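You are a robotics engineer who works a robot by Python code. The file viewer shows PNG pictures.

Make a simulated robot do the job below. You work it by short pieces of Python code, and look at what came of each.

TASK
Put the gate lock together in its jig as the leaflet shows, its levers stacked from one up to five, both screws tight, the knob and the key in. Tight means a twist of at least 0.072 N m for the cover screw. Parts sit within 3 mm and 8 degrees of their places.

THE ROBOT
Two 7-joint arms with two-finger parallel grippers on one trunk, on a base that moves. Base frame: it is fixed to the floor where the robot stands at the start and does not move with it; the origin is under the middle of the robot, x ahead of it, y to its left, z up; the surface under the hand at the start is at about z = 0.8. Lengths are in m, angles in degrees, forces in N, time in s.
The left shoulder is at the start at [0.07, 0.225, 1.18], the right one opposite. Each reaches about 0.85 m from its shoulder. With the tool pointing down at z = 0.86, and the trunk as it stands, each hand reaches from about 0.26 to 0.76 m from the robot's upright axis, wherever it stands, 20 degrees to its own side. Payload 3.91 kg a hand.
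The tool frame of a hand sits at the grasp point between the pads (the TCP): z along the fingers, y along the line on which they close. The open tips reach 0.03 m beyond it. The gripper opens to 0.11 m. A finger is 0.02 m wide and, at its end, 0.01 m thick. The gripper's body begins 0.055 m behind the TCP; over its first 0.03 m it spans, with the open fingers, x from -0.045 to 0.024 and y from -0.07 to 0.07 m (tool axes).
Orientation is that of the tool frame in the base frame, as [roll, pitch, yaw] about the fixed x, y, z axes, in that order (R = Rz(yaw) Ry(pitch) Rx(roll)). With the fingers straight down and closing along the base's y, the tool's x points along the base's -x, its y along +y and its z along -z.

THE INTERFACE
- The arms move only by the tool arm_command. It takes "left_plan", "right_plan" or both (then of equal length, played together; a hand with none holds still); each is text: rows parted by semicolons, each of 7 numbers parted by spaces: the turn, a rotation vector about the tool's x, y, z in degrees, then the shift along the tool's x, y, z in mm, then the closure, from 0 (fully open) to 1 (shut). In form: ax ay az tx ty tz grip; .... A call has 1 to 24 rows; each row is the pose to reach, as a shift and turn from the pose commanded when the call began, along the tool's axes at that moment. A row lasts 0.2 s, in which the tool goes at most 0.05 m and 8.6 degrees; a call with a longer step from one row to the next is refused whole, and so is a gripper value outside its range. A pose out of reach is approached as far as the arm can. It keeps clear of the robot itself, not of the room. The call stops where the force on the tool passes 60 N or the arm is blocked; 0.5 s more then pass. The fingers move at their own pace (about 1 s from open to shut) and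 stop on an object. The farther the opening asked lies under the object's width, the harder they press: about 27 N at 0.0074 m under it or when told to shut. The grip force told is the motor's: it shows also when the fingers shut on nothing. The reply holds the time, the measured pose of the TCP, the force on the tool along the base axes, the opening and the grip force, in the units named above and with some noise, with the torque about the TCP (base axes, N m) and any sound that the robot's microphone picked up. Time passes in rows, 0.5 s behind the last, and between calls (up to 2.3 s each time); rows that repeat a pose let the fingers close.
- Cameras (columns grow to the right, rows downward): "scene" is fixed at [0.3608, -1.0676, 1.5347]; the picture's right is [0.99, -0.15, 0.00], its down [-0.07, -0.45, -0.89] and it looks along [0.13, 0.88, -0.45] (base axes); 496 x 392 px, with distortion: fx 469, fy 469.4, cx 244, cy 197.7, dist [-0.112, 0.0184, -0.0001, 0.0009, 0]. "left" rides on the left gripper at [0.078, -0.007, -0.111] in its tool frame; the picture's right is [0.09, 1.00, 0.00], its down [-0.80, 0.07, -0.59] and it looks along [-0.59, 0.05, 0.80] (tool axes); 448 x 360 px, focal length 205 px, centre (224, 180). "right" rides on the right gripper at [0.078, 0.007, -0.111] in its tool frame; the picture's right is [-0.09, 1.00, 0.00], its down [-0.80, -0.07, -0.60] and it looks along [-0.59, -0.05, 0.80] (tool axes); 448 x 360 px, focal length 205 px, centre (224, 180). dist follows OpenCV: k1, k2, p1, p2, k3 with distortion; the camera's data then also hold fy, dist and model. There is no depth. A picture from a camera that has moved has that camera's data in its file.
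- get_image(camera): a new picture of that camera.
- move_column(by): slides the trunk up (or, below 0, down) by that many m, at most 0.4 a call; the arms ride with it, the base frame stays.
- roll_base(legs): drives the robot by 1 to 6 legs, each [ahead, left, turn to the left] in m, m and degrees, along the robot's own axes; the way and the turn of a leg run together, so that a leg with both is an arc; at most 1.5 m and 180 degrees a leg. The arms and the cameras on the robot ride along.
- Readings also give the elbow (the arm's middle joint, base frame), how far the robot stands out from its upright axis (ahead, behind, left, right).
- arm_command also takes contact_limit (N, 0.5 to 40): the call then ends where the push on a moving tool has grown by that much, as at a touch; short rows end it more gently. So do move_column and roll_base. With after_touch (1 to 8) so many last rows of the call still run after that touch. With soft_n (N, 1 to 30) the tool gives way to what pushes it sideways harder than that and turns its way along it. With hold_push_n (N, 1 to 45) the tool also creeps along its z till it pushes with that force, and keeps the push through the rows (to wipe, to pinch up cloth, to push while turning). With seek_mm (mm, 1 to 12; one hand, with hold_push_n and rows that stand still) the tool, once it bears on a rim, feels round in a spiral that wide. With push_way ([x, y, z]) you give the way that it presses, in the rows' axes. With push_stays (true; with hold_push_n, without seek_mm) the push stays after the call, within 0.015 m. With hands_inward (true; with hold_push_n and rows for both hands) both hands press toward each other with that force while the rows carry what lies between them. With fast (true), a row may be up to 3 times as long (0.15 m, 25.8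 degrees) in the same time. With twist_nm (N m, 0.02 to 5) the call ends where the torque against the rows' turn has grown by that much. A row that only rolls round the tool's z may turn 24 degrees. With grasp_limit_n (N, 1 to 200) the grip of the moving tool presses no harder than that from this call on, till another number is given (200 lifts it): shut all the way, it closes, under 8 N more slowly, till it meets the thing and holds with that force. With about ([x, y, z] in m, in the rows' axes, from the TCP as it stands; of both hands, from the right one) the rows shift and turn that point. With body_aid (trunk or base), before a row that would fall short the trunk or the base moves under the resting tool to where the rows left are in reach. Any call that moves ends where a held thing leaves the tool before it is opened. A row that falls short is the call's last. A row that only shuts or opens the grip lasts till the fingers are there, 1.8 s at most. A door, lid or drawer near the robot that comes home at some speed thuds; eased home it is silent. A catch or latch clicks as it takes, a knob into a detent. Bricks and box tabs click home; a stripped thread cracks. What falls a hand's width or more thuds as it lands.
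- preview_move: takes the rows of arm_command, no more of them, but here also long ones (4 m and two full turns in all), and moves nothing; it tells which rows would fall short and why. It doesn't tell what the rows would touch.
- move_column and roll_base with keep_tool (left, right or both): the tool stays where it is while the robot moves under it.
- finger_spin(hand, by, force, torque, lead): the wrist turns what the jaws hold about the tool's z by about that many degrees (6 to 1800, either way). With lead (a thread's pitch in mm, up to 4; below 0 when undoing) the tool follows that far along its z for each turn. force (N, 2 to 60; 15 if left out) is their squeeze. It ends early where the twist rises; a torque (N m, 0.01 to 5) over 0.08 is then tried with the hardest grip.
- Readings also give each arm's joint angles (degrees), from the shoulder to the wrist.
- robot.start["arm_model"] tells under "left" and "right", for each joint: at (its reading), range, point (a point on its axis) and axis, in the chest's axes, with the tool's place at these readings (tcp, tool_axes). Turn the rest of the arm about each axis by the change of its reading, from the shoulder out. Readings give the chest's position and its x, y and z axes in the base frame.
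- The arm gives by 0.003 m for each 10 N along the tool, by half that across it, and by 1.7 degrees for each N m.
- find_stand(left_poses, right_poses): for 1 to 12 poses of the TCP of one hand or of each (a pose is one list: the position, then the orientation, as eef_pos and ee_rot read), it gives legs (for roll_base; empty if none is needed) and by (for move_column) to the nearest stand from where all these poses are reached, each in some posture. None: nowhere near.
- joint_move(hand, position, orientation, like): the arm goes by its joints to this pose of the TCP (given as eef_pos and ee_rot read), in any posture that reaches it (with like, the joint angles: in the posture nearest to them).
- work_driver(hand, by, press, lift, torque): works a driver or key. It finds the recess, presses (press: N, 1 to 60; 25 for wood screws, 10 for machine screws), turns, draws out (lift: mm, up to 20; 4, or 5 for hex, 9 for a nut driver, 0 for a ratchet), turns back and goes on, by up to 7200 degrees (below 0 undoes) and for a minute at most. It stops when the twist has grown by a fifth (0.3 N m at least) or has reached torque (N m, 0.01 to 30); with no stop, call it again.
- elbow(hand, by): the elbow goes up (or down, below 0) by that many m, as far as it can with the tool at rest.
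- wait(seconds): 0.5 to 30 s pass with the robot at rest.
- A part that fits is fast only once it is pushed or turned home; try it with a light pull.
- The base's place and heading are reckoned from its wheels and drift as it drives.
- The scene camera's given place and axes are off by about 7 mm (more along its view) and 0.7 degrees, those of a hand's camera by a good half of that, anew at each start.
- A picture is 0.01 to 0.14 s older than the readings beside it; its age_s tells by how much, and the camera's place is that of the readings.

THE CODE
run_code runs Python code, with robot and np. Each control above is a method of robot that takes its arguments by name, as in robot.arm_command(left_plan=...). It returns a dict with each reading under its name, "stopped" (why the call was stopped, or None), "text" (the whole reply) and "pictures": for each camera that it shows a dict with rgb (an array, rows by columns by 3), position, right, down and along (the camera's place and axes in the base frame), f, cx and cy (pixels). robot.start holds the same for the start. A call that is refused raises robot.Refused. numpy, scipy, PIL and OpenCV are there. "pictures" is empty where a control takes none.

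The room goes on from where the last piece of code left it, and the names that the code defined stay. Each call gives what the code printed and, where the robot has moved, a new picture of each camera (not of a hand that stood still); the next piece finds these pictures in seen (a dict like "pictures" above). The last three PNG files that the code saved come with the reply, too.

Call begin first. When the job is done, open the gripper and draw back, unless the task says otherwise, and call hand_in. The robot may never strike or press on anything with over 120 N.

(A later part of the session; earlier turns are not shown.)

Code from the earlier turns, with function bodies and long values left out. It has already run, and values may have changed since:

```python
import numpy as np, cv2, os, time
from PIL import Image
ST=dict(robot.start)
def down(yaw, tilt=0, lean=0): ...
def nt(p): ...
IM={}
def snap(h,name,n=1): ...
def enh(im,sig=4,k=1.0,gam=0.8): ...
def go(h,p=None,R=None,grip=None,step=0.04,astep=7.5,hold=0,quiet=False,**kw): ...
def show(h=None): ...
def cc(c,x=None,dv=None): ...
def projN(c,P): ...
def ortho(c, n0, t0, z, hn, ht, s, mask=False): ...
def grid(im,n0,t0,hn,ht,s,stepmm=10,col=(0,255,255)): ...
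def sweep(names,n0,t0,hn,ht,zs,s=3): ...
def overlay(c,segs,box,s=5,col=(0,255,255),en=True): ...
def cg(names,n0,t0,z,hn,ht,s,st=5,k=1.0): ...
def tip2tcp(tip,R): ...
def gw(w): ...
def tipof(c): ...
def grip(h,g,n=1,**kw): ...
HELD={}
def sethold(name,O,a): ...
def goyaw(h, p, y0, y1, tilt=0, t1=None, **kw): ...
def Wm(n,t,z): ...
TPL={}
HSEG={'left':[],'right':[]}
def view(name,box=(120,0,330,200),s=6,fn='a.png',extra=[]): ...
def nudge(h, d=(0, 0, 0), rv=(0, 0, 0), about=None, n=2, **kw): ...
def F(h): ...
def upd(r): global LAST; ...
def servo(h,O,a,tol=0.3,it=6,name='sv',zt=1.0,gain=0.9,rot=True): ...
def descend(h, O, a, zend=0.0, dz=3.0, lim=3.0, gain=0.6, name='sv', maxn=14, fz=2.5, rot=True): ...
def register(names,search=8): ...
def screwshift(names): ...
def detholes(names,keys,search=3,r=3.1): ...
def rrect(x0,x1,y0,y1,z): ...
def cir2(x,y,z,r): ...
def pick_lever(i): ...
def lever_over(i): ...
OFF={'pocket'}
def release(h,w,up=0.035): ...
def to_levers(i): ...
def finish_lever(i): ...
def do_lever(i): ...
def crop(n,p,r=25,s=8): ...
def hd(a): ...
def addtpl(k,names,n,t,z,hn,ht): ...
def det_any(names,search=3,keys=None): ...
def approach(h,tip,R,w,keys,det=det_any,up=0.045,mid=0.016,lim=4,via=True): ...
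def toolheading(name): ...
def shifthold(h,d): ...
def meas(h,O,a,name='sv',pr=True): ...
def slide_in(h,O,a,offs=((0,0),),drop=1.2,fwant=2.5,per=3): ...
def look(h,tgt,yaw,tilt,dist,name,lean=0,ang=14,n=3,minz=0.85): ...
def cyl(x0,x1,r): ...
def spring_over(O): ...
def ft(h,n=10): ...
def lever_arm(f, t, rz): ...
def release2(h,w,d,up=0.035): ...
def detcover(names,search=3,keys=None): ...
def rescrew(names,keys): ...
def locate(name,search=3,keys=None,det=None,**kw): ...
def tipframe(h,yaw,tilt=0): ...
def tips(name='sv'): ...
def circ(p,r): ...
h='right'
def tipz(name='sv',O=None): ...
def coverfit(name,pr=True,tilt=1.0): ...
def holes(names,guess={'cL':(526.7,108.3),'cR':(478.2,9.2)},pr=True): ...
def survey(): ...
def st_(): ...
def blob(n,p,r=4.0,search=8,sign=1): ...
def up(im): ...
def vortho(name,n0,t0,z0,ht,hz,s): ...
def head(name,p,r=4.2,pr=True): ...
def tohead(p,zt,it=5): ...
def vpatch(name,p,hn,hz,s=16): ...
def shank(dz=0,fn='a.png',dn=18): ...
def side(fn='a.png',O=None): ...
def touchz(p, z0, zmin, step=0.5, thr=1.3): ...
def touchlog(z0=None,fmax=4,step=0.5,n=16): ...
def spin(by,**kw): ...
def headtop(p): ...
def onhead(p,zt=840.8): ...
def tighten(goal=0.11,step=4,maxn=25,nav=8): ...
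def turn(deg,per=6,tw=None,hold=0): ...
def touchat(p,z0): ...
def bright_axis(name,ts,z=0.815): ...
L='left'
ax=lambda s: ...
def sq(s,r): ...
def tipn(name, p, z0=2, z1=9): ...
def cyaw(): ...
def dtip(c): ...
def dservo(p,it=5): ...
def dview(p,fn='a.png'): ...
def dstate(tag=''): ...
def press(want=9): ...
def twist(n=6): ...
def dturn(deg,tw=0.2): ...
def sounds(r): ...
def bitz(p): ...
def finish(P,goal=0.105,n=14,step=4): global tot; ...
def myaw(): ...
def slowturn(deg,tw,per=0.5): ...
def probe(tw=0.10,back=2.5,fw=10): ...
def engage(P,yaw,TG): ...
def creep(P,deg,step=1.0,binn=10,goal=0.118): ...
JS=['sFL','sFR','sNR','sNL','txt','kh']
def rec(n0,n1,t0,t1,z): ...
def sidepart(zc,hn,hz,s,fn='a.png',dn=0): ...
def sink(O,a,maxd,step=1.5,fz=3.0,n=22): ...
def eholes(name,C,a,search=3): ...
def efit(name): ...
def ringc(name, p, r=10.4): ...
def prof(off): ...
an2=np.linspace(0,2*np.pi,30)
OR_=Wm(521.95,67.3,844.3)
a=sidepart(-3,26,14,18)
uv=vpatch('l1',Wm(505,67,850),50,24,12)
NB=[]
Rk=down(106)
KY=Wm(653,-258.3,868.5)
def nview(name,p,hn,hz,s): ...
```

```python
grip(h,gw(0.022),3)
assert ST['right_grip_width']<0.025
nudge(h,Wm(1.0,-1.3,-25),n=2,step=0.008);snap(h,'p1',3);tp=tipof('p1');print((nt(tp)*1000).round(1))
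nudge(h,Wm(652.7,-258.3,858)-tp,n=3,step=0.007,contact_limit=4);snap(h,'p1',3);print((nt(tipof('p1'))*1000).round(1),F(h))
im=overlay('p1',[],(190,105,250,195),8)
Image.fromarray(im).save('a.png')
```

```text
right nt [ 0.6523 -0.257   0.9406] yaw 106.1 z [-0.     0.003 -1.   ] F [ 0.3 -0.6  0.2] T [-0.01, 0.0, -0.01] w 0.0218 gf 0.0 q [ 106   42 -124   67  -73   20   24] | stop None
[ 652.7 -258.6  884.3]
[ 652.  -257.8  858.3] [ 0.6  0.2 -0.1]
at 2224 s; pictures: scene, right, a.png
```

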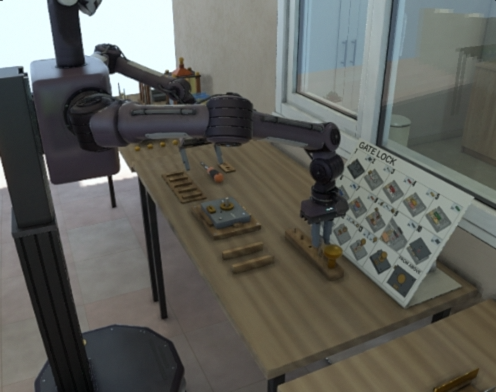

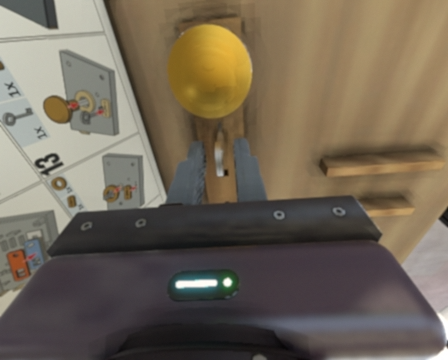

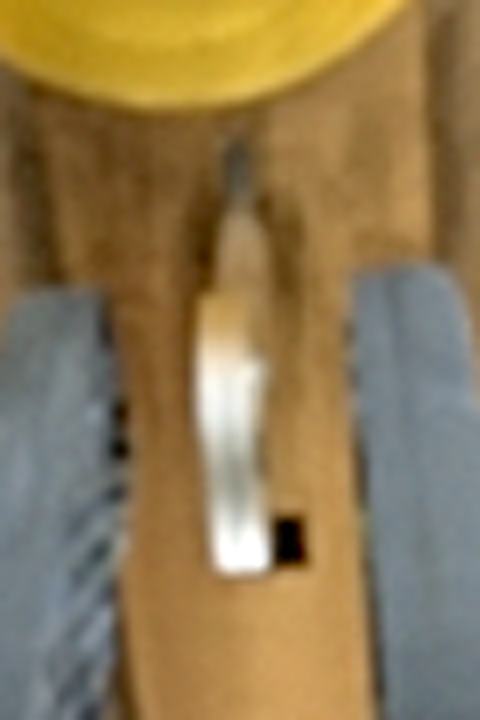

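```python
grip(h,1.0,3,grasp_limit_n=22);snap(h,'p2',3)
for i in range(9):
    f=F(h);r=nudge(h,Wm(np.clip(f[0]*0.15,-.4,.4),np.clip(f[1]*0.15,-.4,.4),3),n=3);print(F(h),end=' ')
    assert F(h)[2]>-5
nudge(h,Wm(0,0,20),n=2,step=0.005,contact_limit=4);snap(h,'p4',3);show(h)
go(h,Wm(652,-257,975),Rk,quiet=True)
go(h,Wm(472,40,975),Rk,quiet=True)
go(L,Wm(472,250,900),down(286,52),quiet=True)
go(L,Wm(472,150,892),down(286,52),step=0.02,contact_limit=5,hold=1,quiet=True)
goyaw(h,Wm(472,73,950),106,196,0);upd(robot.wait(seconds=0.5))
a1=sidepart(-27,16,33,13);KM=[(cc('sv'),cc('l1'))]
goyaw(h,Wm(472,73,950),196,106,0);upd(robot.wait(seconds=0.5))
a2=sidepart(-27,16,33,13);KM.append((cc('sv'),cc('l1')))
Image.fromarray(np.hstack([a1,a2])).save('a.png')
```

```text
right nt [ 0.6528 -0.2581  0.8883] yaw 106.1 z [ 0.003 -0.002 -1.   ] F [0.  0.  0.8] T [0.01, 0.01, -0.03] w 0.0039 gf 22.0 q [  99   41 -123   65  -68   18   24] | stop None
[ 0.2 -0.1 -0.1] [ 0.6  0.  -0.3] [-1.2  0.1 -0.4] [-0.9 -0.3 -0.4] [-0.3  0.2 -0.4] [ 0.   0.  -0.1] [ 0.2 -0.1 -0.1] [ 0.3 -0.2 -0. ] [-0.3 -0.8 -0.4] right nt [ 0.6535 -0.2594  0.9352] yaw 106.1 z [ 0.005  0.002 -1.   ] F [-0.9  0.2  0.2] T [0.01, 0.01, 0.03] w 0.0039 gf 21.9 q [ 104   42 -122   67  -73   18   23] | stop None
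locate sFL:0.1 sNR:0.3 sNL:0.1 dv [ 2.4 -1.8  0.3] [ 0.02 -0.02 -0.11]
locate sNR:0.1 sNL:0.2 txt:0.1 dv [ 1.5 -1.  -0.5] [-0.   -0.01 -0.04]
tip [472.2  71.7 919.2] axis [-0.003  -0.0031 -1.    ]
locate sFL:0.1 sNR:0.5 sNL:0.2 dv [ 2.2 -1.7  0.3] [ 0.02 -0.02 -0.18]
locate sFL:0.1 sFR:0.1 txt:0.2 dv [ 2.3 -1.3  0.2] [-0.01 -0.01  0.  ]
tip [472.6  72.9 921.2] axis [ 0.0043  0.0016 -1.    ]
at 2249 s; pictures: scene, right, left, a.png
```

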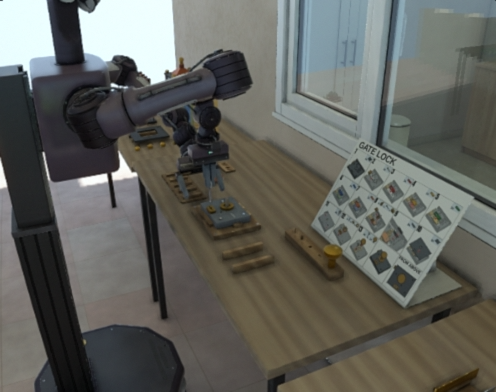

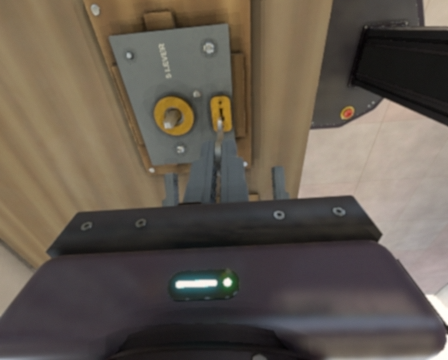

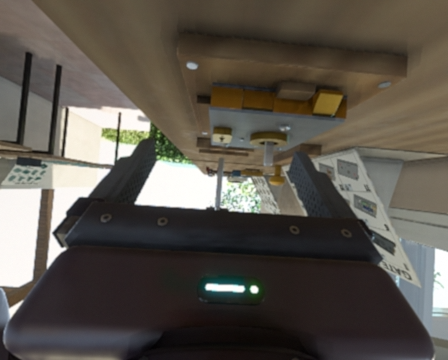

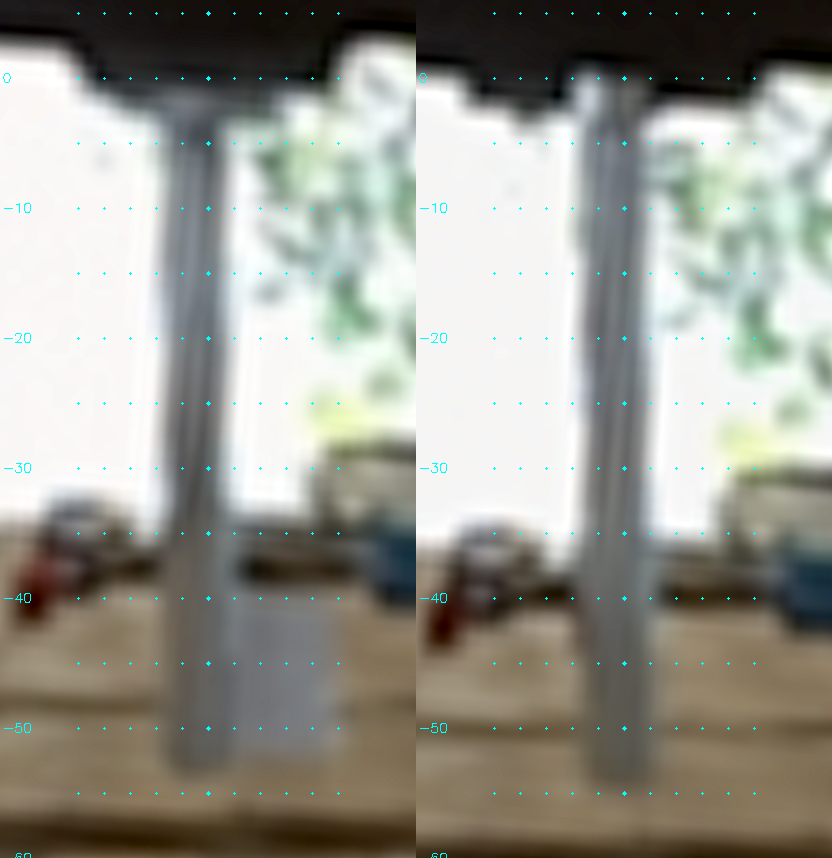

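```python
c=cc('sv');ya=np.degrees(np.arctan2(-c['M'][1,0],-c['M'][0,0]))%360-106
sethold('sv',c['P']+c['M']@np.array([-0.0005,0,0.084]),ya)
HSEG[h]=[np.c_[2.75*np.cos(an2),2.75*np.sin(an2),0*an2],np.array([[0,0,1.5],[0,-10.9,1.5],[0,-10.9,13.5],[0,0,13.5],[0,0,50]],float)]
OK_=Wm(471.6,73.2,845.0)
CASE=[rec(459,567.2,-7.8,130.2,838.7),circ(OK_,3.3),rec(470.1,473.1,62.5,70,845)]
en=servo(h,OK_+[0,0,0.004],0,tol=0.3,it=6,gain=0.7)
a=sidepart(-52,14,14,22)
c=cc('sv');u,v=projN(c,OK_).round().astype(int)
b=view('sv',(u-14,v-16,u+14,v+12),22,None)
Image.fromarray(np.hstack([a,b])).save('a.png')
```

```text
held at [-0.5 -0.  84. ]
locate sFL:0.1 sFR:0.1 txt:0.1 dv [ 2.4 -1.3  0.2] [-0.01 -0.01  0.01]
 err [ -1.25  -0.33 -18.26] rot [ 0.    0.   -0.19] F [ 0.  -0.1 -0.5]
 err [-0.34  0.26  0.66] rot [ 0.04 -0.02 -0.18] F [ 0.2  0.6 -0.5]
 err [-0.9   0.57  1.31] rot [ 0.09 -0.1   0.27] F [-0.1  1.3  0.4]
 err [ 1.03 -0.1  -1.36] rot [ 0.12 -0.07  0.3 ] F [-0.3 -0.1  0.3]
 err [ 0.19 -0.12 -0.74] rot [ 0.15 -0.16 -0.21] F [-0.7 -0.9  0.4]
locate sFL:0.2 sNR:0.4 sNL:0.2 dv [ 2.3 -1.7  0.2] [ 0.03 -0.03 -0.16]
locate sFL:0.1 sFR:0.1 txt:0.1 dv [ 2.1 -0.7  0.2] [-0.   -0.01 -0.05]
tip [471.4  72.8 903.7] axis [ 0.0009 -0.0002 -1.    ]
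at 2251 s; pictures: scene, right, a.png
```

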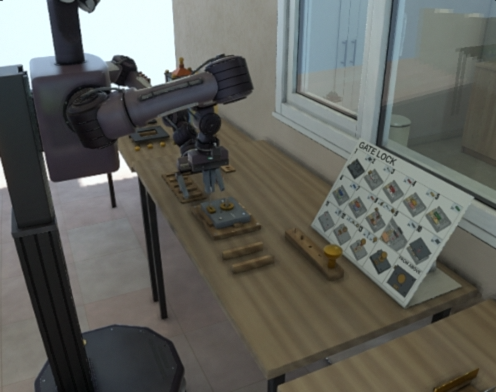

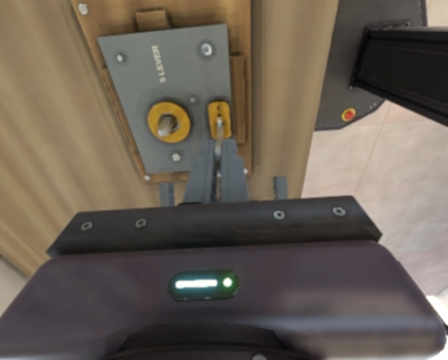

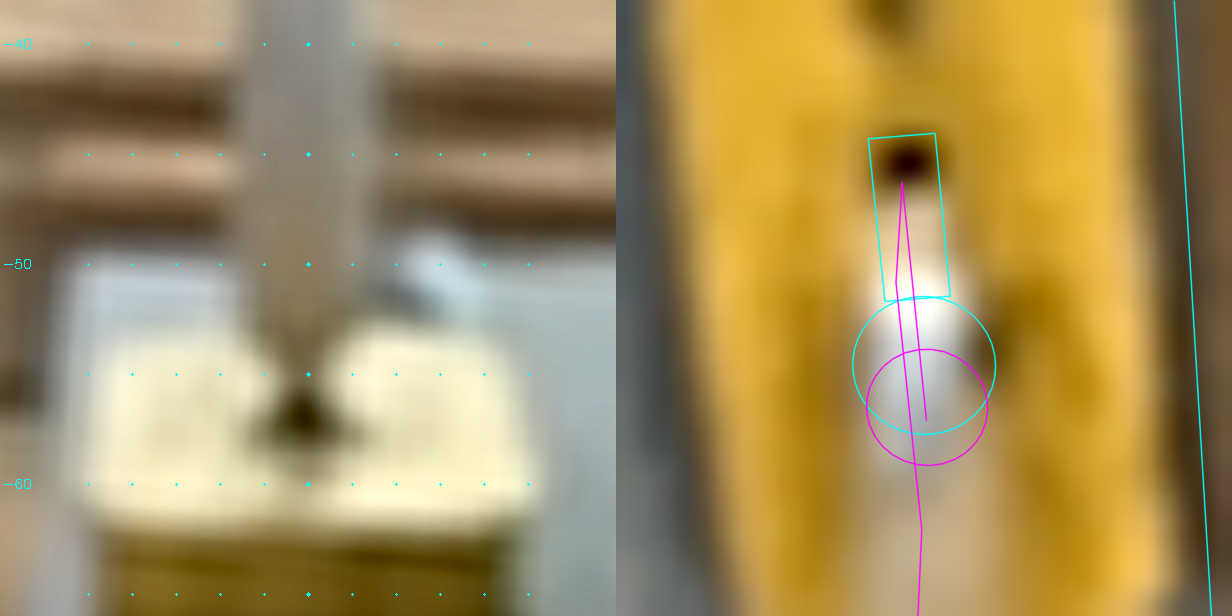

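```python
OK_=Wm(471.45,73.2,845.0)
en=descend(h,OK_,0,zend=-6,dz=1.0,lim=2.5,gain=0.5,fz=1.3,rot=False,maxn=14)
```

```text
left 4.7 err [ 0.02 -0.12] rot [ 0.15 -0.16 -0.21] F [-0.7 -0.9  0.4] T [ 0.   -0.02 -0.01] 
 left 4.0 err [0.09 0.31] rot [ 0.14 -0.1  -0.23] F [-0.2 -0.2  0.1] T [0.02 0.   0.01] 
 left 2.7 err [0.78 0.5 ] rot [ 0.15 -0.13 -0.25] F [-0.5  0.1 -0.4] T [-0.02  0.01  0.03] 
 left 1.1 err [ 0.35 -0.42] rot [ 0.15 -0.1  -0.19] F [ 0.2  0.3 -0. ] T [-0.    0.02  0.  ] 
 left 0.6 err [-0.07  0.37] rot [ 0.11 -0.1  -0.24] F [ 0.2 -0.3 -0.7] T [-0.01  0.01  0.01] 
 left -0.5 err [-1.13  0.03] rot [ 0.17 -0.18 -0.21] F [-0.6 -0.3 -0.3] T [-0.    0.03  0.  ] stopped in row 3 (right hand): the force on the tool changed by as much as was asked; the commanded pose now lies on the row's line, as far along as the tool got
at 2255 s; pictures: scene, right
```

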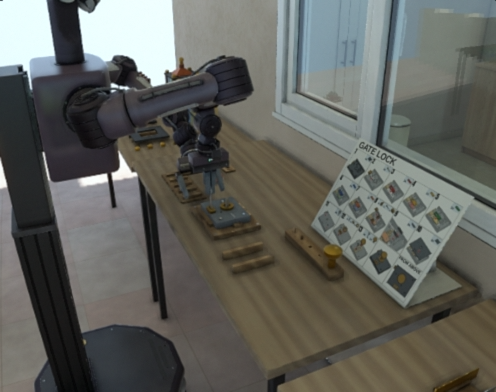

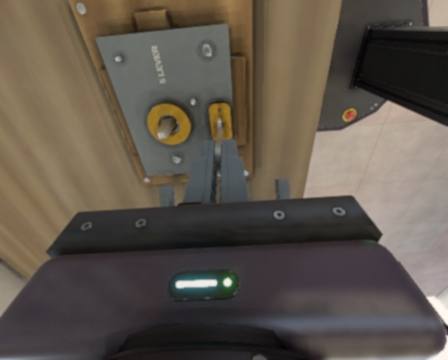

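```python
def guided(O,a,maxd,step=0.8,fz=2.5,n=30):
    for i in range(n):
        en=meas(h,O,a);f=F(h)
        if f[2]>fz or -en[2]<-maxd or np.abs(f).max()>6: break
        d=np.clip(en[:2]*0.5,-0.5,0.5)*(np.abs(f[:2])<0.9)+np.clip(f[:2]*0.15,-0.4,0.4)*(np.abs(f[:2])>=0.9)
        nudge(h,Wm(d[0],d[1],0 if (np.abs(en[:2]).max()>0.6 and np.abs(f[:2]).max()<0.9 and -en[2]>-3) else -step if f[2]<1.2 else -0.4),n=4)
    return en
en=guided(OK_,0,14,n=28)
```

```text
left -0.5 err [-1.15  0.03] rot [ 0.2 -0.2 -0.2] F [-0.6 -0.3 -0.3] T [-0.    0.03  0.  ] STOP
 left -0.5 err [-1.16  0.01] rot [ 0.2 -0.2 -0.2] F [-0.2 -0.   0.5] T [-0.02 -0.    0.  ] 
 left -0.1 err [-0.13  0.17] rot [ 0.2 -0.1 -0.2] F [ 0.4 -0.  -0.1] T [-0.02  0.04  0.01] 
 left -2.5 err [-0.04 -0.85] rot [ 0.1 -0.1 -0.2] F [-0.1 -0.2 -0.1] T [-0.03  0.01 -0.02] 
 left -2.5 err [-0.06 -0.82] rot [ 0.1 -0.1 -0.2] F [-0.1 -0.   0.1] T [0.01 0.01 0.02] 
 left -1.7 err [0.05 0.9 ] rot [ 0.1 -0.1 -0.2] F [ 0.4  0.2 -0.2] T [ 0.04  0.01 -0.04] 
 left -2.8 err [0.03 0.04] rot [ 0.1 -0.1 -0.2] F [ 0.  -0.1 -0.2] T [0.   0.   0.01] 
 left -2.9 err [-0.12  0.03] rot [ 0.1 -0.1 -0.2] F [ 0.2 -0.3 -0.5] T [ 0.01 -0.01  0.01] 
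 left -3.8 err [0.08 0.1 ] rot [ 0.2 -0.1 -0.2] F [ 0.2  0.4 -0.3] T [ 0.01 -0.03  0.01] 
 left -4.8 err [0.14 0.67] rot [ 0.2 -0.1 -0.2] F [-0.2 -0.2  0.2] T [-0.02  0.01  0.  ] 
 left -5.6 err [0.11 0.79] rot [ 0.1 -0.  -0.2] F [ 0.4  0.  -0.4] T [ 0.01 -0.01  0.02] 
 left -5.4 err [0.33 0.17] rot [ 0.1 -0.1 -0.2] F [-0.2  0.1 -0.6] T [ 0.01 -0.02 -0.02] 
 left -7.1 err [ 0.03 -0.85] rot [ 0.1 -0.1 -0.3] F [ 0.3 -0.7  0.1] T [-0.01 -0.01  0.  ] 
 left -7.2 err [-0.69 -0.49] rot [ 0.1 -0.1 -0.3] F [-0.   0.  -0.2] T [-0.01  0.01 -0.02] 
 left -7.9 err [-0.11 -0.22] rot [ 0.1 -0.1 -0.3] F [ 0.1 -0.3 -0.2] T [-0.01  0.03  0.01] 
 left -8.4 err [0.24 0.39] rot [ 0.2 -0.1 -0.2] F [ 0.2  0.  -0.1] T [-0.01  0.    0.03] 
 left -8.5 err [0.18 0.24] rot [ 0.2 -0.1 -0.2] F [ 0.1  0.1 -0.1] T [ 0.    0.01 -0.03] 
 left -10.5 err [-0.32 -0.84] rot [ 0.2 -0.1 -0.2] F [ 0.1 -0.1 -0.1] T [-0.01  0.   -0.01] 
 left -11.6 err [-1.06 -0.45] rot [ 0.1 -0.1 -0.1] F [-0.2  0.1  0.2] T [ 0.04 -0.   -0.03] 
 left -12.1 err [ 0.05 -0.03] rot [ 0.1 -0.1 -0.3] F [0.2 0.3 0.3] T [-0.01 -0.02  0.02] 
 left -11.4 err [0.38 0.45] rot [ 0.1 -0.  -0.3] F [0.4 0.2 2.5] T [-0.   -0.04  0.01] 
 left -12.1 err [0.02 0.01] rot [ 0.1 -0.2 -0.3] F [0.3 0.3 2.9] T [0.05 0.03 0.03]
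at 2274 s; pictures: scene, right
```

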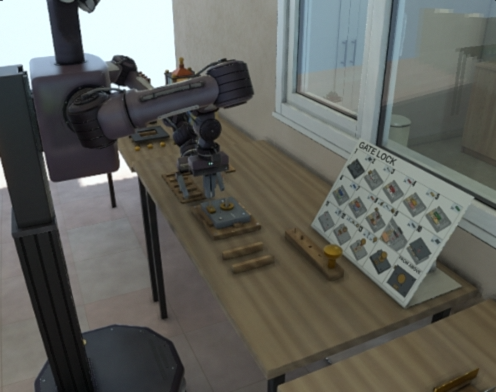

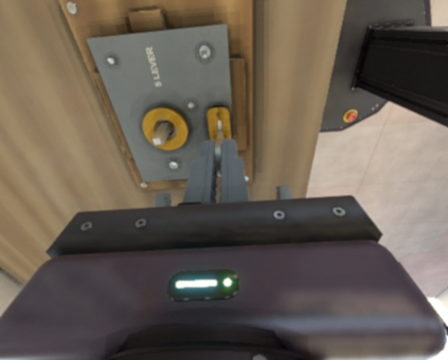

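```python
print(list(IM.keys()))
print(TPL['blk'][0])
print(nt(cc('v2')['position'])*1000)
g=TPL['blk'][1];Image.fromarray(cv2.resize(np.clip((g-g.min())/(g.max()-g.min())*255,0,255).astype(np.uint8),None,fx=5,fy=5,interpolation=cv2.INTER_CUBIC)).save('a.png')
```

```text
['L0', 'L1', 'L2', 'L3', 'L4', 'L5', 'L6', 'L7', 'L8_1', 'L8_2', 'L8_3', 'L8_4', 'rack0', 'cover0', 'jig0', 'cr0', 'cr1', 'cr2', 'cr3', 'cr4', 'cr5', 'cr6', 'cr7', 'cr8', 'cr9', 'cr10', 'cr11', 'cr12', 'tmp', 'ref', 'lev0', 'drv0', 'far0', 'cl0', 'cl1', 'cl2', 'cl3', 'cl4', 'cl5', 'cl6', 'cl7', 'cl8', 'cl9', 'cl10', 'cl11', 'cl12', 'cl13', 'cl14', 'g0', 'g1', 'g2', 'db0', 'db1', 'db2', 'db3', 'db4', 'db5', 'db6', 'db7', 's1', 'w0', 'w1', 'pb0', 'pb1', 'pb2', 'pb3', 'q0', 'sv', 'i0', 'i1', 'i2', 'i3', 'i4', 'i5', 'i6', 'lv0', 'lv1', 'lv2', 'lv3', 'lv4', 'pl', 'pl2', 'pl3', 'i', 'j0', 'j1', 'j2', 'j3', 'f0', 'f1', 'f2', 'f3', 'f4', 'f5', 'k0', 'la0', 'la1', 'la2', 'la3', 'la4', 'la5', 'la6', 'm0', 'm1', 'm2', 'm3', 'bk0', 'bk1', 'bk2', 'bk3', 'bk4', 'n0', 'n1', 'n2', 'sp0', 'sp1', 'sp2', 'sp3', 'sp4', 'sp5', 'tmp2', 'o0', 'o1', 'o2', 'spA', 'o3', 'o4', 'o5', 'cv0', 'cv1', 'cv2', 'cv3', 'cv4', 'cv5', 'c0', 's0', 'b1', 'l1', 'v1', 'v2', 'v3', 'v4', 'v5', 'k1', 'k2', 'k3', 'k4', 'k5', 'k6', 'p1', 'p2', 'p3', 'lb', 't0', 't1', 'd1', 'd2', 'd3', 'd4', 'd5', 'd6', 'd7', 'h1', 'hl', 'h2', 'h3', 'h4', 'h5', 'e1', 'r1', 'h6', 'hl2', 'h7', 'd8', 'p0', 'p00', 'p4', 'e2', 'e3', 'e4', 'r2', 'r3', 'el']
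(859, 20.7, 814, 6, 9)
[ 474.7381   68.6149 1051.3803]
at 2274 s; pictures: a.png
```

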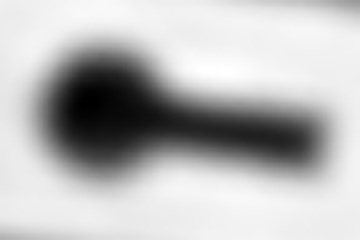

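```python
ON=['o3','o4','o5']
for n in ['o0','o1','o2']+ON+['n0','n1','n2']: print(n,IM[n]['h'],(nt(cc(n)['position'])*1000).round(0))
print(sweep(ON+['o0','o1','o2'],0.4718,0.069,6,10,np.arange(0.826,0.838,0.0005)))
Image.fromarray(np.vstack([cg(ON,0.472,0.068,0.833,14,22,22,2),cg(['n0','n1','n2'],0.472,0.068,0.833,14,22,22,2)])).save('a.png')
```

```text
o0 left [ 519.   43. 1039.]
o1 left [ 519.   58. 1040.]
o2 left [ 489.   61. 1043.]
o3 left [ 599.   59. 1027.]
o4 left [ 526.   72. 1038.]
o5 left [ 524.  114. 1032.]
n0 right [ 446.   64. 1048.]
n1 right [ 511.   41. 1040.]
n2 right [ 512.   92. 1038.]
(np.float64(0.835), np.float32(0.96))
at 2274 s; pictures: a.png
```

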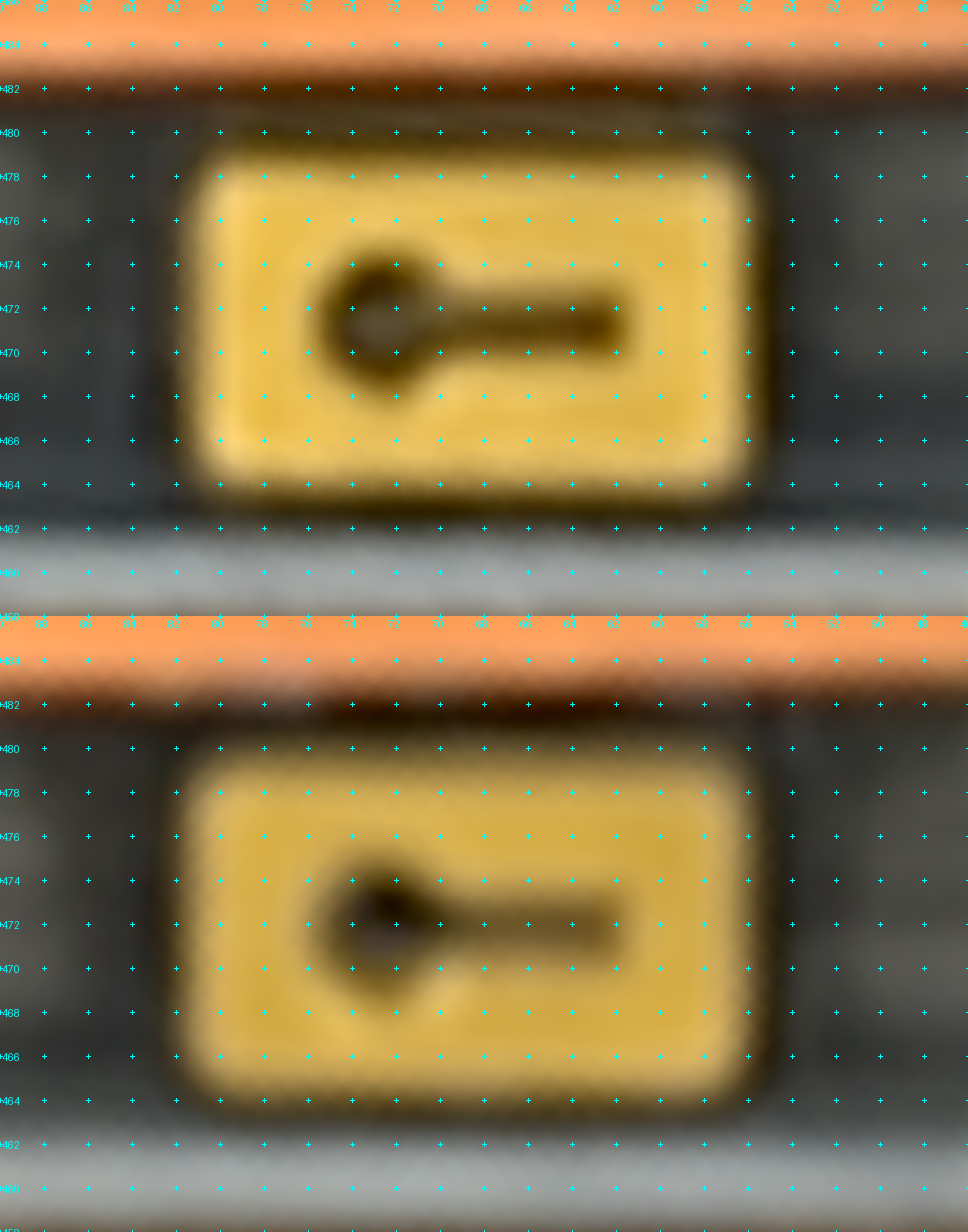

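```python
ok=slide_in(h,OK_,0,offs=((0.5,-0.3),(0.9,-0.4)),drop=1.2,fwant=1.8,per=3);print(ok)
```

```text
left -12.1 err [0.01 0.01] rot [ 0.1 -0.2 -0.3] F [0.3 0.3 2.9] T [0.05 0.03 0.03] 
 left -11.9 err [0.16 0.08] rot [ 0.1 -0.2 -0.3] F [0.1 0.9 3.2] T [0.04 0.02 0.01] 
 left -11.4 err [0.27 0.92] rot [ 0.  -0.1 -0.3] F [0.1 1.4 2.4] T [ 0.07 -0.03  0.03] 
 left -11.6 err [-1.11  1.06] rot [ 0.2 -0.3 -0.2] F [-1.3  0.2  3. ] T [-0.01  0.09 -0.04] 
 left -11.4 err [-1.05  0.96] rot [ 0.4 -0.2 -0.2] F [-0.1 -0.6  3. ] T [-0.08  0.01 -0.01] 
 left -11.4 err [-1.05 -0.54] rot [ 0.1 -0.1 -0.2] F [ 0.1 -0.1 -0.2] T [ 0.02 -0.01  0.01] 
 left -13.0 err [-1.3   0.36] rot [ 0.1 -0.2 -0.2] F [-0.1  0.  -0.5] T [0.01 0.03 0.  ] 
False
at 2280 s; pictures: scene
```

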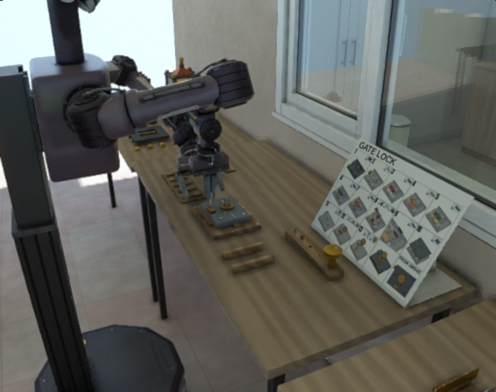

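```python
OK2=OK_+Wm(0.9,-0.2,0)
en=guided(OK2,0,30,step=1.0,n=28)
```

```text
left -13.0 err [-0.4   0.16] rot [ 0.1 -0.2 -0.2] F [-0.1  0.  -0.5] T [0.01 0.03 0.  ] 
 left -13.9 err [-0.16 -0.94] rot [ 0.1 -0.1 -0.2] F [-0.1 -0.  -0.2] T [ 0.01 -0.01 -0.01] 
 left -14.2 err [0.84 0.5 ] rot [ 0.1 -0.1 -0.2] F [ 0.1  0.  -0.2] T [-0.02 -0.05 -0.03] 
 left -13.9 err [0.1  0.58] rot [ 0.2 -0.1 -0.3] F [-0.  -0.1 -0.4] T [-0.06 -0.02  0.03] 
 left -16.2 err [0.17 0.54] rot [ 0.1 -0.1 -0.2] F [-0.   0.4 -0.6] T [ 0.01 -0.02  0.02] 
 left -18.0 err [-0.07 -0.64] rot [ 0.1 -0.1 -0.2] F [ 0.5 -0.  -0.2] T [ 0.01  0.01 -0.02] 
 left -17.9 err [ 0.35 -0.46] rot [ 0.1 -0.1 -0.3] F [-0.5  0.  -0.1] T [-0.04 -0.02  0.04] 
 left -19.3 err [ 0.78 -0.28] rot [ 0.1 -0.1 -0.3] F [ 0.4 -0.2 -0.2] T [ 0.02 -0.05  0.01] 
 left -20.7 err [-0.32 -0.77] rot [ 0.1 -0.1 -0.2] F [-0.4  0.2  0.1] T [-0.02  0.03  0.03] 
 left -21.0 err [-0.32  0.02] rot [ 0.2 -0.2 -0.2] F [-0.8 -0.  -0.2] T [0.03 0.04 0.  ] 
 left -21.2 err [-0.27  0.23] rot [ 0.1 -0.2 -0.2] F [-1.   0.2  0.2] T [0.02 0.09 0.  ] 
 left -23.9 err [-0.41  0.26] rot [ 0.  -0.3 -0.3] F [-1.4  0.7  0.7] T [ 0.09  0.1  -0.01] 
 left -24.3 err [-0.4   0.27] rot [-0.1 -0.3 -0.2] F [-2.3  1.2  0.8] T [0.07 0.11 0.03] 
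 left -25.4 err [-0.57  0.19] rot [-0.  -0.3 -0.2] F [-1.9  1.3  0.9] T [0.08 0.08 0.  ] 
 left -25.3 err [-0.37  0.24] rot [ 0.2 -0.2 -0.2] F [-0.9 -0.4  4. ] T [-0.    0.06 -0.04]
at 2293 s; pictures: scene, right
```

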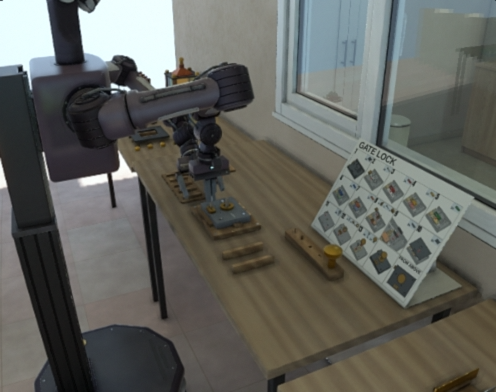

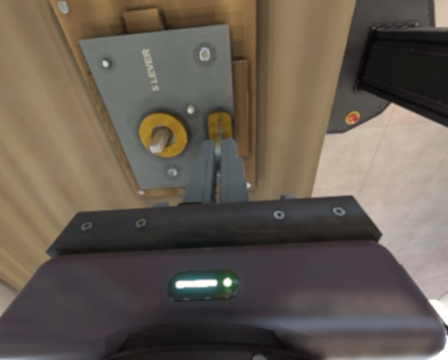

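```python
nudge(h,Wm(-0.3,0,0.8),n=3);print(F(h))
release(h,0.018,0.05);HELD.pop(h,None)
snap(L,'l1',5);locate('l1',5,JS[:4]);uv=vpatch('l1',Wm(495,73,868),45,36,10)
Image.fromarray(enh(cv2.remap(IM['l1']['rgb'],uv[...,0],uv[...,1],cv2.INTER_CUBIC),8,0.7)).save('a.png')
go(h,Wm(500,30,975),Rk,quiet=True,grip=gw(0.07))
goyaw(h,Wm(620,-250,965),106,196,0)
KN=Wm(653,-315.5,870);KS=[]
for nm,p in[('n1',Wm(653,-315.5,945)),('n2',Wm(585,-310,940))]:
    go(h,p,down(196),hold=2,quiet=True);snap(h,nm,4);KS.append(nm)
show(h)
Image.fromarray(np.hstack([np.array(grid(enh(ortho(n,0.655,-0.3155,0.869,32,30,11),8,0.7),0.655,-0.3155,32,30,11,5)) for n in KS])).save('b.png')
for n in KS: print((nt(cc(n)['position'])*1000).round(1),(nt(tipof(n))*1000).round(1))
```

```text
[-0.4 -0.  -0.3]
right nt [0.4701 0.0732 0.9037] yaw 106.2 z [-0.002 -0.    -1.   ] F [0.2 0.2 0.2] T [0.0, -0.03, 0.02] w 0.0179 gf 0.0 q [ 103   17 -115  109  -66    5   89] | stop None
locate sFL:0.2 sNR:0.2 sNL:0.1 dv [ 2.4 -1.8  0.3] [ 0.02 -0.03 -0.12]
right nt [ 0.5883 -0.3118  0.9425] yaw 195.8 z [-0.002 -0.003 -1.   ] F [ 0.6 -0.9 -0.1] T [0.01, 0.0, 0.0] w 0.0702 gf 0.1 q [ 115   56 -132   82  -71   16  -67] | stop None
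[ 728.3 -325.1 1057.5] [ 650.4 -315.   915.7]
[ 664.6 -321.4 1054.4] [ 586.8 -311.4  912.5]
at 2304 s; pictures: scene, right, a.png, b.png
```

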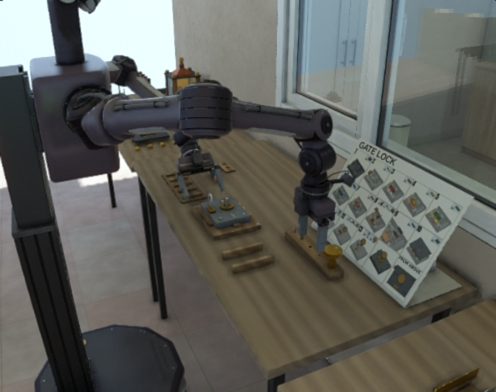

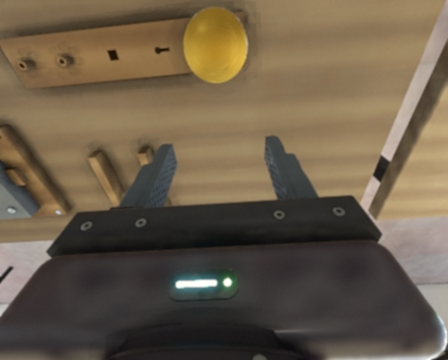

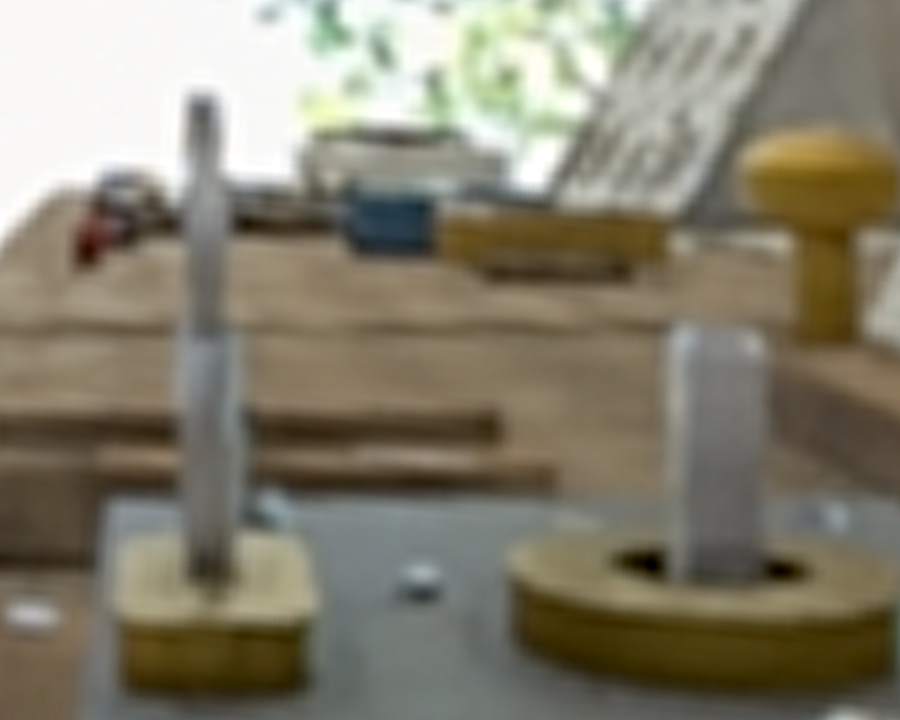

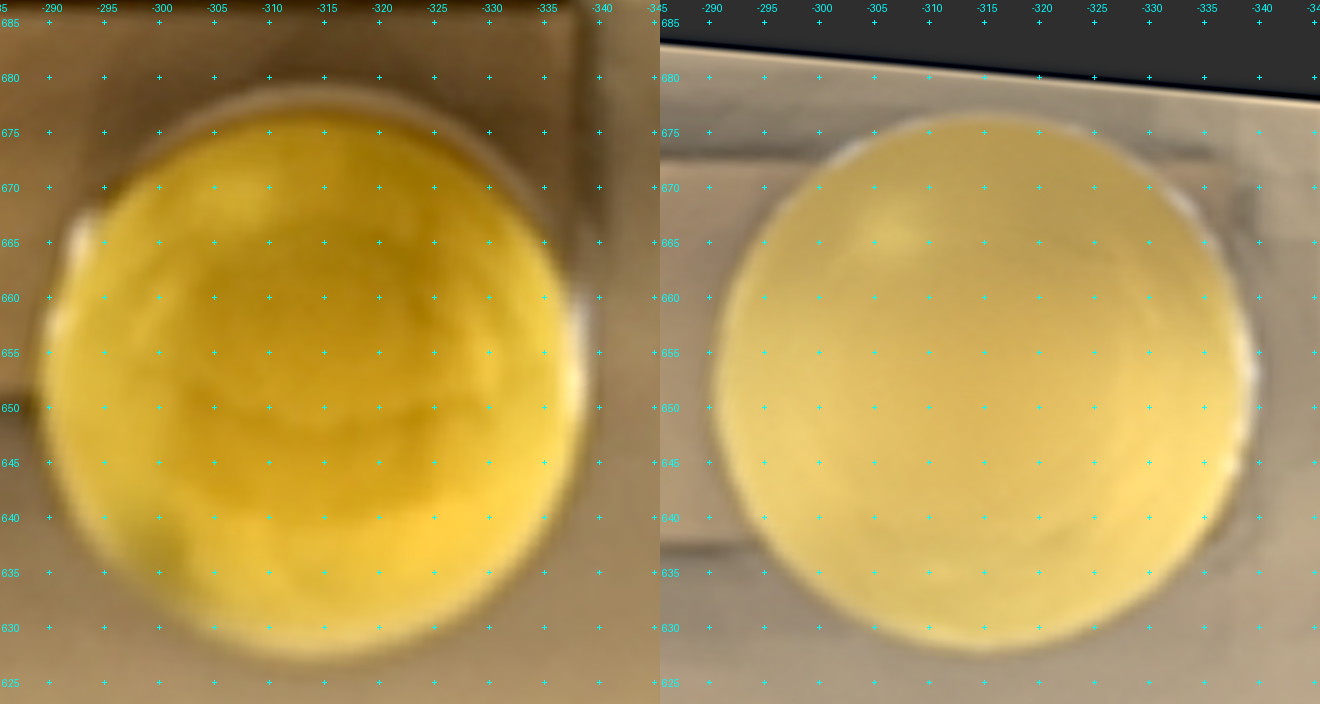

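```python
R=down(196);KN=Wm(652.4,-315,869)
go(h,tip2tcp(KN+[0,0,0.03],R),R,grip=gw(0.062),hold=3,quiet=True)
go(h,tip2tcp(KN+[0,0,-0.011],R),R,hold=2,step=0.008,contact_limit=4);snap(h,'p1',4)
def knobc(name,p):
    s=6;n_,t_,z_=nt(p);im=ortho(name,n_,t_,z_,34,34,s);return np.array(grid(enh(im,5,0.7),n_,t_,34,34,s,5))
print((nt(tipof('p1'))*1000).round(1))
Image.fromarray(knobc('p1',KN)).resize((816,816),Image.BICUBIC).save('a.png')
```

```text
right nt [ 0.6519 -0.3151  0.8891] yaw 195.8 z [-0.004 -0.003 -1.   ] F [-0.1  0.2  0.2] T [0.01, 0.0, 0.0] w 0.0624 gf 0.0 q [  98   42 -126   57  -68   21  -74] | stop None
[ 650.9 -314.   860.2]
at 2307 s; pictures: scene, right, a.png
```

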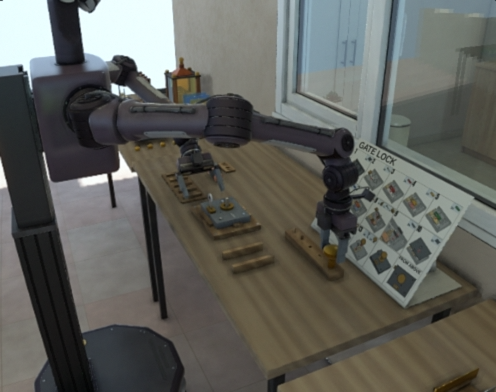

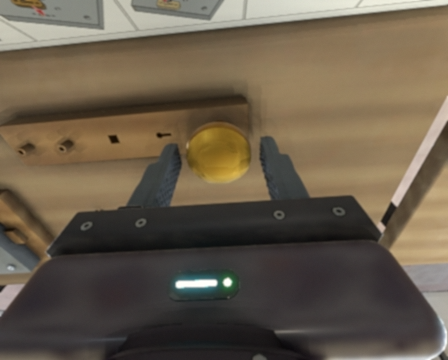

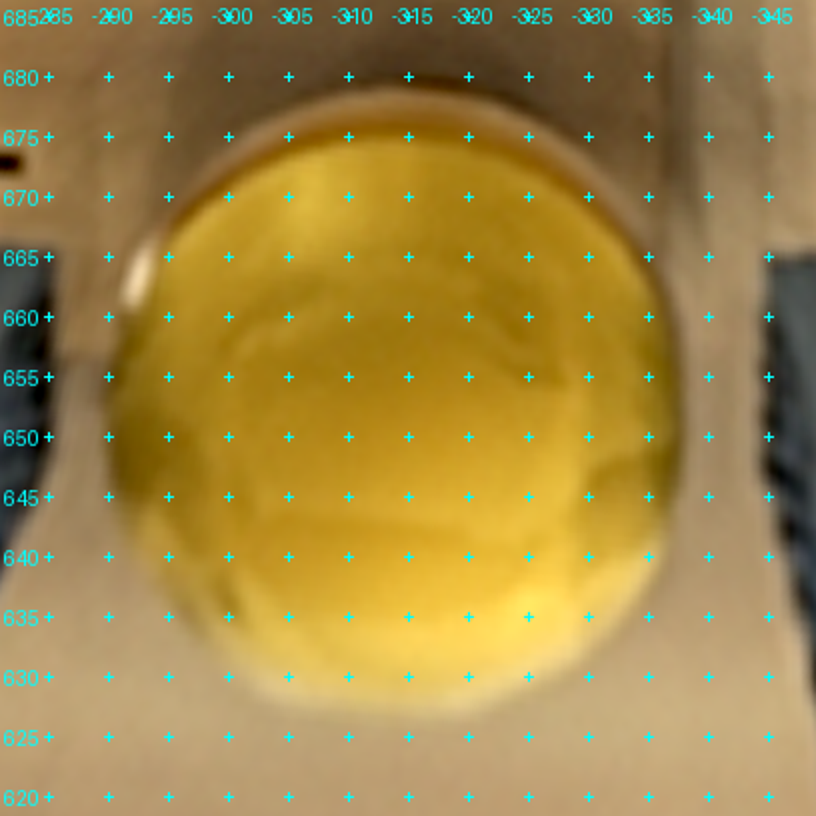

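```python
nudge(h,Wm(1.4,0,-3),n=4);snap(h,'p1',3);print((nt(tipof('p1'))*1000).round(1))
grip(h,1.0,3,grasp_limit_n=200);snap(h,'p2',3)
for i in range(9):
    f=F(h);r=nudge(h,Wm(np.clip(f[0]*0.15,-.4,.4),np.clip(f[1]*0.15,-.4,.4),3),n=3);print(F(h),ST['right_grip_width'],end=' ')
    assert F(h)[2]>-8
nudge(h,Wm(0,0,25),n=2,step=0.005,contact_limit=4);snap(h,'p4',3);show(h)
Image.fromarray(np.hstack([overlay(n,[],(170,85,270,195),6) for n in['p2','p4']])).save('a.png')
```

```text
[ 654.4 -314.8  855.2]
right nt [ 0.6557 -0.3153  0.8854] yaw 196.2 z [ 0.002  0.002 -1.   ] F [ 0.4  0.9 -0.4] T [0.04, 0.01, 0.0] w 0.0486 gf 26.8 q [  97   42 -125   56  -67   21  -74] | stop None
[ 0.1  0.6 -1.8] 0.0486 [ 0.9 -0.3 -1.7] 0.0486 [ 0.3 -0.2 -1.7] 0.0486 [ 0.5  0.1 -1.4] 0.0486 [ 0.1 -0.4 -1.3] 0.0486 [-0.2 -0.1 -1.5] 0.0486 [ 0.   0.2 -1.5] 0.0486 [-0.3 -0.4 -1.9] 0.0486 [-0.   0.3 -1.9] 0.0486 right nt [ 0.6537 -0.3165  0.9373] yaw 196.2 z [-0.     0.002 -1.   ] F [-0.1  0.7 -1.1] T [0.02, -0.04, 0.01] w 0.0486 gf 26.6 q [ 104   44 -125   59  -73   21  -76] | stop None
at 2318 s; pictures: scene, right, a.png
```

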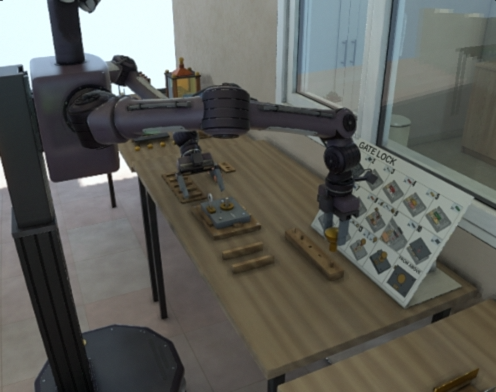

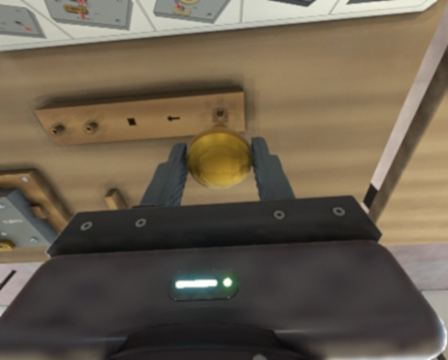

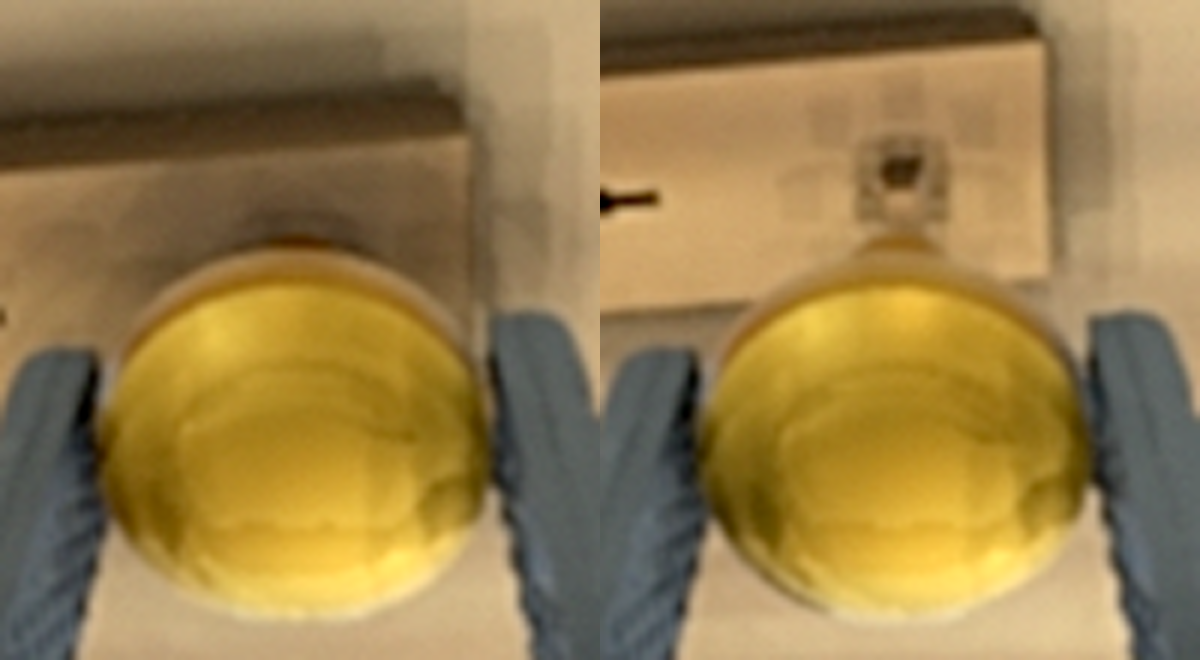

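```python
go(L,Wm(472,215,900),down(286,52),quiet=True)
go(L,Wm(523,200,900),down(286,52),quiet=True,hold=1)
go(h,Wm(652,-315,985),R,quiet=True,step=0.02)
go(h,Wm(600,-100,985),R,quiet=True,step=0.025)
go(h,Wm(560,67,985),R,quiet=True,step=0.025)
go(h,Wm(545,67,950),R,quiet=True,step=0.01,hold=2)
a1=sidepart(-16,26,24,12)
goyaw(h,Wm(545,67,950),196,106,0);upd(robot.wait(seconds=0.5))
a2=sidepart(-16,26,24,12)
goyaw(h,Wm(545,67,950),106,196,0);upd(robot.wait(seconds=0.5))
Image.fromarray(np.hstack([a1,a2])).save('a.png')
```

```text
locate sFL:0.2 sNL:0.2 dv [-0.6 -3.9  0.1] [-0.01 -0.02 -0.02]
locate sFL:0.2 sFR:0.2 dv [ 1.1 -0.6 -0.6] [-0.   -0.    0.03]
tip [544.9  66.1 921.4] axis [ 0.      0.0003 -1.    ]
locate sFL:0.3 sNL:0.2 dv [-0.6 -4.   0.1] [-0.   -0.03 -0.04]
locate sFR:0.2 txt:0.1 dv [ 0.9 -1.6  0.3] [-0.01 -0.01 -0.01]
tip [546.6  65.1 921.9] axis [-0.0019 -0.     -1.    ]
at 2334 s; pictures: scene, right, left, a.png
```

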